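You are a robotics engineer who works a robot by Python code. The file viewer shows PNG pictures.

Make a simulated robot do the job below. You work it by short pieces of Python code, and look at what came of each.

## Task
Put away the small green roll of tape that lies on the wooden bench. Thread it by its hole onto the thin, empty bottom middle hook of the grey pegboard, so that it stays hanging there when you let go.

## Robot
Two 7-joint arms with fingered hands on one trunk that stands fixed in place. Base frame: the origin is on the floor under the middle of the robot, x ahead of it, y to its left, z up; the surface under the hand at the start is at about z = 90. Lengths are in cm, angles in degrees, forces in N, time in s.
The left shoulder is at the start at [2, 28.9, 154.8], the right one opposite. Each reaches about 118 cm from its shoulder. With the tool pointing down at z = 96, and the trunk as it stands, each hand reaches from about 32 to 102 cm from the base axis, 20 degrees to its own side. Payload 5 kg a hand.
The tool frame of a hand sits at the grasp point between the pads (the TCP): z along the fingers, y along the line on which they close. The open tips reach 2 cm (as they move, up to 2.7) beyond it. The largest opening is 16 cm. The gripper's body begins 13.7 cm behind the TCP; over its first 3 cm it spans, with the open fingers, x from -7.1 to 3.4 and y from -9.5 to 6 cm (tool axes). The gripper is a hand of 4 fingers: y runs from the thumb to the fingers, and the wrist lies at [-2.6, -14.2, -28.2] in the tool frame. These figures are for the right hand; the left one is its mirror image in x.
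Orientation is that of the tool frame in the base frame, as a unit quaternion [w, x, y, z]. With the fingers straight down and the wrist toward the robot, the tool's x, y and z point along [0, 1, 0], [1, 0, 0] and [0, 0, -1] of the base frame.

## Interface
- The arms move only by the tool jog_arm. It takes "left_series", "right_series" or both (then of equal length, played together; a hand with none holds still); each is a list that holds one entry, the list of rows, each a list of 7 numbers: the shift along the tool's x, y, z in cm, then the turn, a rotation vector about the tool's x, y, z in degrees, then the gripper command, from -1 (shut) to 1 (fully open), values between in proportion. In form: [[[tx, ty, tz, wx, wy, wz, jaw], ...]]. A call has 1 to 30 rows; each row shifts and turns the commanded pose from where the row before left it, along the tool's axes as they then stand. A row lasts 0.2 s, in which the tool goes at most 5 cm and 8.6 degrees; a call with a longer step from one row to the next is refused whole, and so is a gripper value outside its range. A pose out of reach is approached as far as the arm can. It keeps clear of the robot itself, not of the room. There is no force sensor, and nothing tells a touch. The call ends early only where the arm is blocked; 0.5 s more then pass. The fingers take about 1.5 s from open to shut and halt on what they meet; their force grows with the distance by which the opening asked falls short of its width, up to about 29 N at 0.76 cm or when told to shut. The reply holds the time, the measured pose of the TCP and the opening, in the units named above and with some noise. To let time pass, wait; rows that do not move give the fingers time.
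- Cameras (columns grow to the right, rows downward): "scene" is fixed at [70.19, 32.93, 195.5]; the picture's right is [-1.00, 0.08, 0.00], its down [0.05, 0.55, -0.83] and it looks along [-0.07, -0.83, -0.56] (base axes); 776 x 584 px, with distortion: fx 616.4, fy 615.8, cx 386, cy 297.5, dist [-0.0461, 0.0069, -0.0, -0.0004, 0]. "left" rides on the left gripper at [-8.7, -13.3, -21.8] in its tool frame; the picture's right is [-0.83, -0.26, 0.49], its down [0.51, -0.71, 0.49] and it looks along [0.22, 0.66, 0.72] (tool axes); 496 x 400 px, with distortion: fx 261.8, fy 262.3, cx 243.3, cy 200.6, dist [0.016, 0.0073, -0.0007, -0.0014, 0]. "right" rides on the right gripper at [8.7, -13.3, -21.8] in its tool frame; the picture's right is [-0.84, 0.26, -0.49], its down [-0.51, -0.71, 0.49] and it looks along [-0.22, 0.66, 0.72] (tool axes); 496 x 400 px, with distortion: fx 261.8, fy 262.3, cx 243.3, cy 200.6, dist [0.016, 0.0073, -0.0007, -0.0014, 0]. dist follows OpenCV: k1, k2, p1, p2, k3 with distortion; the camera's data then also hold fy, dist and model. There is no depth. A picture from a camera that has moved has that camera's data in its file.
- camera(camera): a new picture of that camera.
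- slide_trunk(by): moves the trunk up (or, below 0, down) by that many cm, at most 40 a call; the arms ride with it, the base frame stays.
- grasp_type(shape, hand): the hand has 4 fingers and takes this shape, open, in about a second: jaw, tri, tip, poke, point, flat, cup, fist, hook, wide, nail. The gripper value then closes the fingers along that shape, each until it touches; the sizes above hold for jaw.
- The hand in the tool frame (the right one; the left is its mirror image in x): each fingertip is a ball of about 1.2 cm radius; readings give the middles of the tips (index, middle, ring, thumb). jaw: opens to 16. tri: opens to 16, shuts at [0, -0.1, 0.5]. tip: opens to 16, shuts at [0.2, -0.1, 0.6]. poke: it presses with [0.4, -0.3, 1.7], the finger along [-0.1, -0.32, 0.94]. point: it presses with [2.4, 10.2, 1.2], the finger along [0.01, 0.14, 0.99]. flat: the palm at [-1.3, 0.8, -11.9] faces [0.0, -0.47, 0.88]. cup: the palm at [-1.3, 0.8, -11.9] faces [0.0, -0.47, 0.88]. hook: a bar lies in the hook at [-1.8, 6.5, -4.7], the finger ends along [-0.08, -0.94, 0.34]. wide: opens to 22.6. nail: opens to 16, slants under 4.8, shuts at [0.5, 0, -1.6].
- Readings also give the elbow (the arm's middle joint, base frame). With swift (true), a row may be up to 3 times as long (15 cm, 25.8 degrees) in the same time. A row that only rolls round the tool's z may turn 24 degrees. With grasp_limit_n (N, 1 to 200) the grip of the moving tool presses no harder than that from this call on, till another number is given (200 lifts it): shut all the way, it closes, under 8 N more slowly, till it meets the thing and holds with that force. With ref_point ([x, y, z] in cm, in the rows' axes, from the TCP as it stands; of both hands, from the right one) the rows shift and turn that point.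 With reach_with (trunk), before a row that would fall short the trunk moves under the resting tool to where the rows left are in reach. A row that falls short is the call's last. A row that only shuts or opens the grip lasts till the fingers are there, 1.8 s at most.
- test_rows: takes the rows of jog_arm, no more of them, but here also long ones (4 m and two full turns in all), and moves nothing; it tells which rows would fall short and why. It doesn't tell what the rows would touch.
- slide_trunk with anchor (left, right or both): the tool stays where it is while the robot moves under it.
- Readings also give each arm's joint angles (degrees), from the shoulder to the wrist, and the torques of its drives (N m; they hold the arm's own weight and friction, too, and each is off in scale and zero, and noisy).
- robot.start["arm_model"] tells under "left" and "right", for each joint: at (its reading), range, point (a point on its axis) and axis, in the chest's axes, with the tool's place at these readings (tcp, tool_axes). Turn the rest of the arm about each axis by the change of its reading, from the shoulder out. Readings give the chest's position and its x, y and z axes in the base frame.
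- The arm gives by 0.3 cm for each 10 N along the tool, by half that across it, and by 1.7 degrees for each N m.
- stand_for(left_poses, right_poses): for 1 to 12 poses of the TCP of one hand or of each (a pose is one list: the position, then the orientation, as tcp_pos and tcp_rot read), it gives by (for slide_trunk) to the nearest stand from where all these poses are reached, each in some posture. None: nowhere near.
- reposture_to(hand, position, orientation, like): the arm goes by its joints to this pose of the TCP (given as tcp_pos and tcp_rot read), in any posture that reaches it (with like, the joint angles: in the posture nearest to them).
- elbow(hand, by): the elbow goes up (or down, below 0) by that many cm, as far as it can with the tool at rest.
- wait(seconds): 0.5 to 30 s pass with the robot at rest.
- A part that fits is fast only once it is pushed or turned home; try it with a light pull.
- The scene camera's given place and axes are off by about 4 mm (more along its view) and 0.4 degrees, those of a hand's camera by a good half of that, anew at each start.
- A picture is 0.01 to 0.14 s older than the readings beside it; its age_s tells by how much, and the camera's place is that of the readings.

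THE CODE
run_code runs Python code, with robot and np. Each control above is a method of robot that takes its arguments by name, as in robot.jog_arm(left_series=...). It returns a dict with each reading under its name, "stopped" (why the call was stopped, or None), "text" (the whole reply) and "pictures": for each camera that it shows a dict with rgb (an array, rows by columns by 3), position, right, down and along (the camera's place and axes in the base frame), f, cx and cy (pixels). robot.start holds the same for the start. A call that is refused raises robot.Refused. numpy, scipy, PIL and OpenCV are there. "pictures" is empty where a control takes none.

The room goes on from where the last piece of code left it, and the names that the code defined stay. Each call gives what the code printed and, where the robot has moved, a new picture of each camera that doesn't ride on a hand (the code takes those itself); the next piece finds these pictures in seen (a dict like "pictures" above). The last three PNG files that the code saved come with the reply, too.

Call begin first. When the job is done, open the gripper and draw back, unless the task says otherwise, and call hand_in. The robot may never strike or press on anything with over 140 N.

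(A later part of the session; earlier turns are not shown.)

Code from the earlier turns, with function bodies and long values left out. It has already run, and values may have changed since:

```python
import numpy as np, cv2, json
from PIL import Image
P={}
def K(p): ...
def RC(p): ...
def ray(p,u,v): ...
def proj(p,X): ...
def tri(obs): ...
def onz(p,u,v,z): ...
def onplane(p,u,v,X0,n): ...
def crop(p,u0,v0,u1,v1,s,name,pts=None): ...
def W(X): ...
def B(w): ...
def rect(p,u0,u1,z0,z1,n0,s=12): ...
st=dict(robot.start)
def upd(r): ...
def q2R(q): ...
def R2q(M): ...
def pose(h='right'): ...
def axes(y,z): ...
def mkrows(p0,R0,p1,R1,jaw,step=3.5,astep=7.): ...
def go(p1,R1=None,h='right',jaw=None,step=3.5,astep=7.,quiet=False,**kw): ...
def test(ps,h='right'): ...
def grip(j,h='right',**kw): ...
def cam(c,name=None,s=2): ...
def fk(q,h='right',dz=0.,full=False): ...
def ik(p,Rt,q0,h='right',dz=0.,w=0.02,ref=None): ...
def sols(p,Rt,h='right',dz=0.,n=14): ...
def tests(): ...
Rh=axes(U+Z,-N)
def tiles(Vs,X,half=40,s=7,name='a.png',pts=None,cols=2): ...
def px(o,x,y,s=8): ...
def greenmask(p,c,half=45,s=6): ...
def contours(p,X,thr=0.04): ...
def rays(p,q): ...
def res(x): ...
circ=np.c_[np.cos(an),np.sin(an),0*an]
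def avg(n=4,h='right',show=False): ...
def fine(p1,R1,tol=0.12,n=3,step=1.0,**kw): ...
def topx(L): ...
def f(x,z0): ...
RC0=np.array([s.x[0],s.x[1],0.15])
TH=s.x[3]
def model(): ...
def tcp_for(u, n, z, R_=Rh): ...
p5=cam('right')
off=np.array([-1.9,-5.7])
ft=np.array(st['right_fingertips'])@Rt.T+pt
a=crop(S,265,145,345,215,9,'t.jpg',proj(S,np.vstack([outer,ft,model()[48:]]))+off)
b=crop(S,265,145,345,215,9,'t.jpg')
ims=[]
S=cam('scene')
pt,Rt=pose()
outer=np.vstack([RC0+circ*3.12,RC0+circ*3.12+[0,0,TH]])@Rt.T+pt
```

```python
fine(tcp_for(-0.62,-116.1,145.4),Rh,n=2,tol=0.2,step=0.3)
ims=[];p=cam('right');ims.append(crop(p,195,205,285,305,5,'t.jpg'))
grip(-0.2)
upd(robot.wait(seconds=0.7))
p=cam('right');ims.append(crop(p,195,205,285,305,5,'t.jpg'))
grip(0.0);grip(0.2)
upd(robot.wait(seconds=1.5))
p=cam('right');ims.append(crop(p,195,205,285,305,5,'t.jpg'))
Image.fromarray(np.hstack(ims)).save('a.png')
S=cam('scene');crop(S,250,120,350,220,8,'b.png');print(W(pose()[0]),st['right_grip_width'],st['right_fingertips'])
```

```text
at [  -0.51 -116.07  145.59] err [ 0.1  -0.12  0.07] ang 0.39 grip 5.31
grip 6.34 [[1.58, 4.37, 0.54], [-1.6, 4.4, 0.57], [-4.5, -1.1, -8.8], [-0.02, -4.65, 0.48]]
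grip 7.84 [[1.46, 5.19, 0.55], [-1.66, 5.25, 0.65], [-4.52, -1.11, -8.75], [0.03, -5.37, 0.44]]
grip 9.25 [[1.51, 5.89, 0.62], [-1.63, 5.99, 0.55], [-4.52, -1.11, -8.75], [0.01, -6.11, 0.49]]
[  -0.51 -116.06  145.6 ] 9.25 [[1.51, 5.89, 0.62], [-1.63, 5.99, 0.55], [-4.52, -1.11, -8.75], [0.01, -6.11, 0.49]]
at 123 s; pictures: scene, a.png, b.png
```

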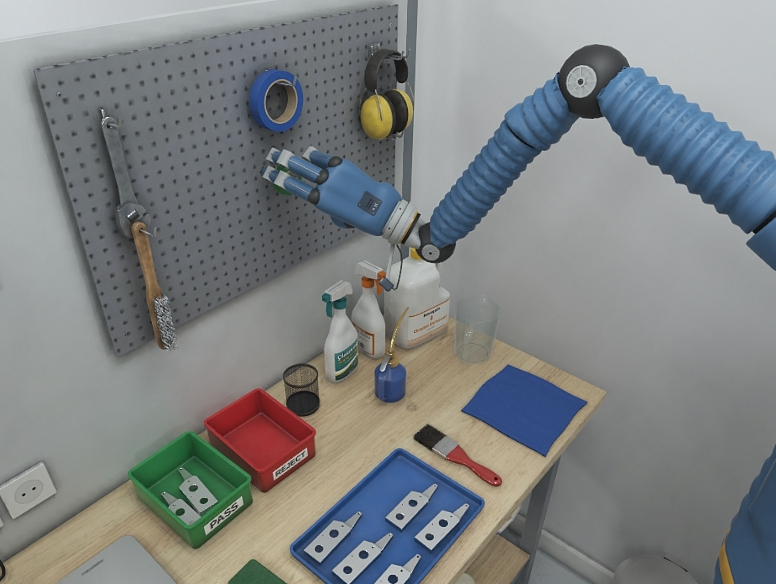

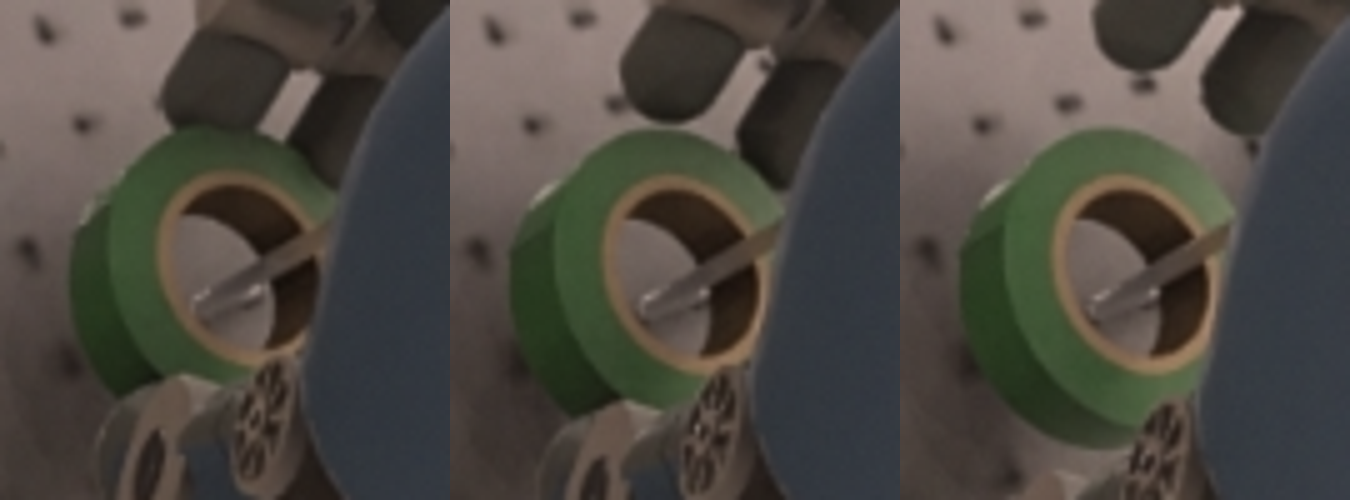

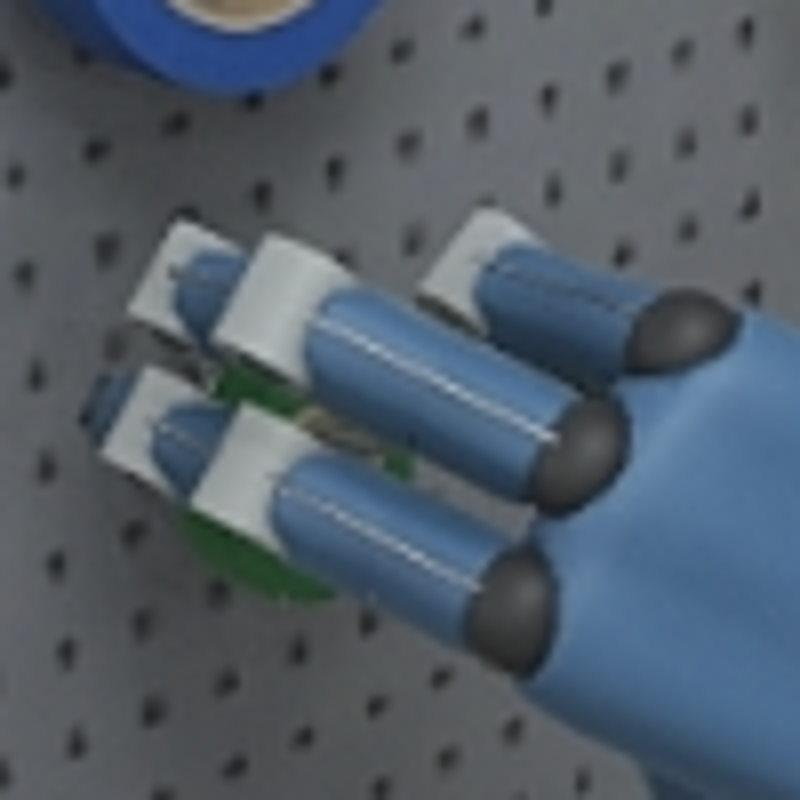

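```python
go(B([-0.55,-107,145.5]),Rh,step=0.8)
go(B([-3,-96,146]),Rh,step=2)
grip(1.0)
upd(robot.wait(seconds=2))
pa=cam('right');Sa=cam('scene')
upd(robot.wait(seconds=6))
pb=cam('right','b.png');Sb=cam('scene')
Image.fromarray(np.hstack([crop(s_,245,125,335,215,8,'t.jpg') for s_ in (Sa,Sb)])).save('a.png')
d=np.abs(Sb['rgb'].astype(float)-P['scene']['rgb'].astype(float)).mean(2)
Image.fromarray(np.clip(d*4,0,255).astype(np.uint8)).save('c.png')
```

```text
right W [  -0.69 -106.92  145.41] err [-0.16 -0.03 -0.09] ang 0.16 grip 9.29 J [134.3, 42.3, -19.0, 103.9, -28.6, 94.0, -54.1] elbowW [-21.68 -62.16 175.07]
right W [ -2.75 -95.94 146.15] err [0.14 0.22 0.15] ang 0.26 grip 9.29 J [141.0, 41.0, -25.4, 122.0, -30.8, 106.1, -59.3] elbowW [-22.79 -60.32 178.23]
grip 15.09 [[1.53, 9.09, 0.53], [-1.62, 9.24, 0.68], [-4.52, -1.11, -8.75], [0.0, -9.25, 0.24]]
at 142 s; pictures: scene, b.png, a.png, c.png
```

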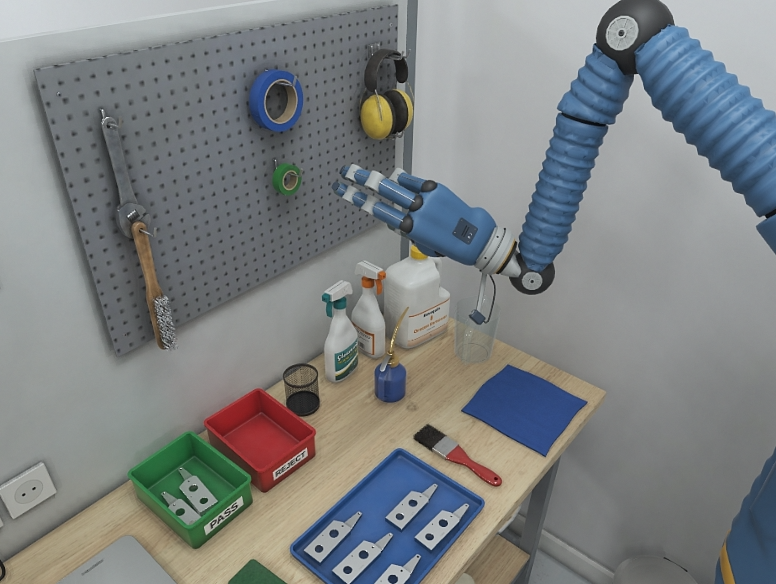

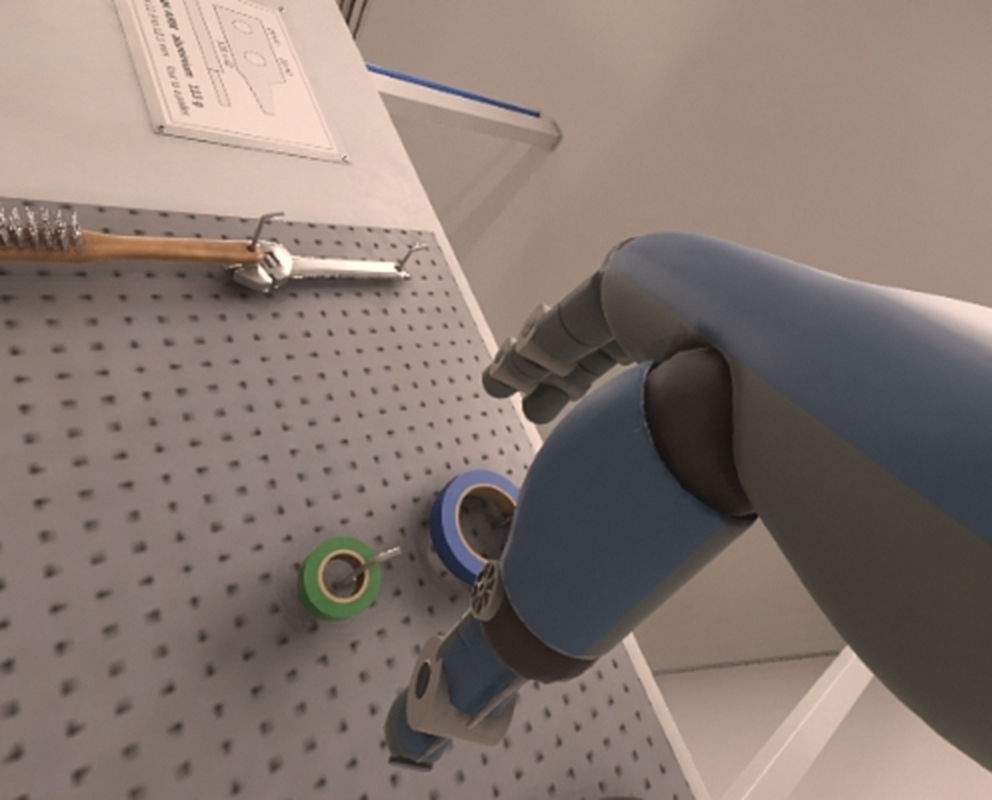

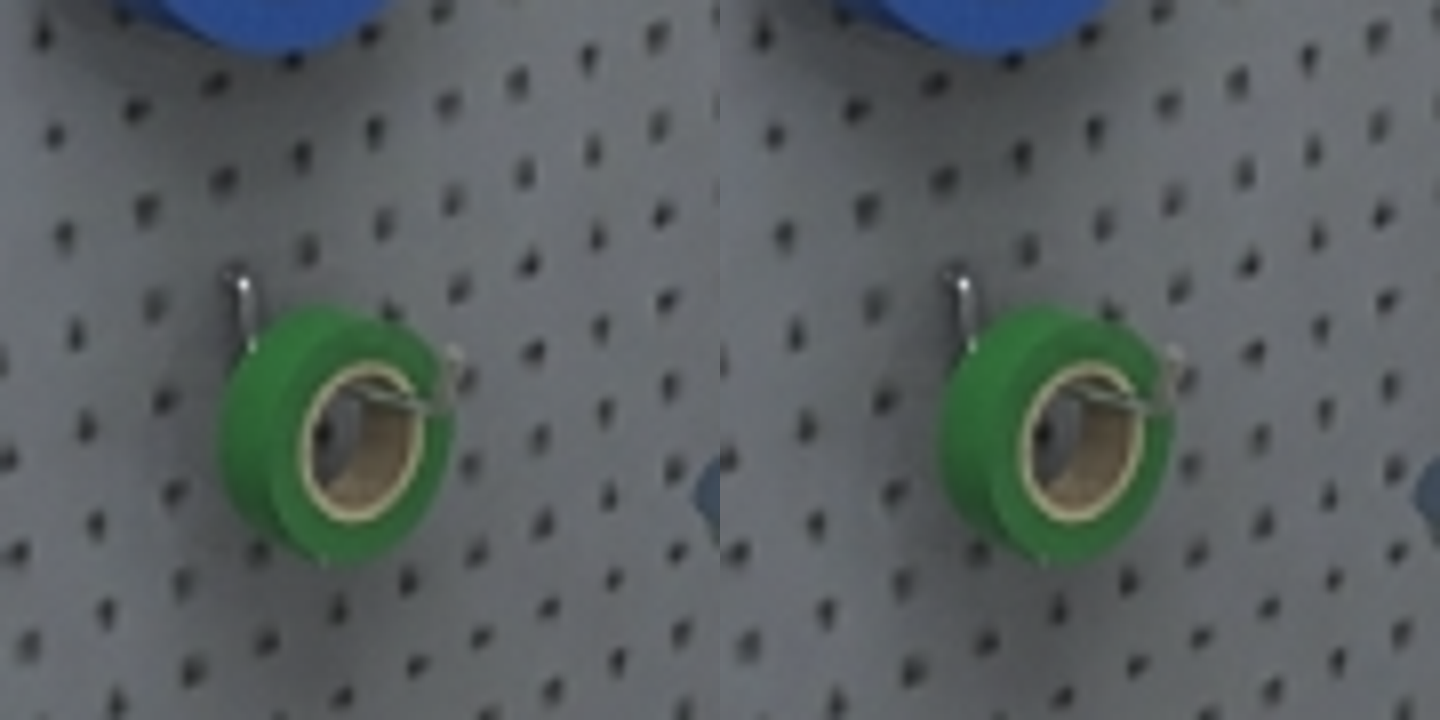

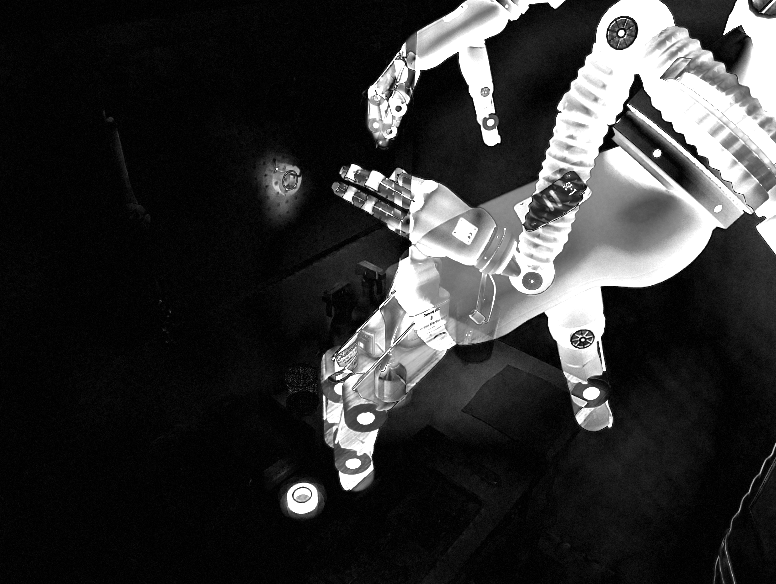

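Request:
hand_in()

```text
Handed in.
```

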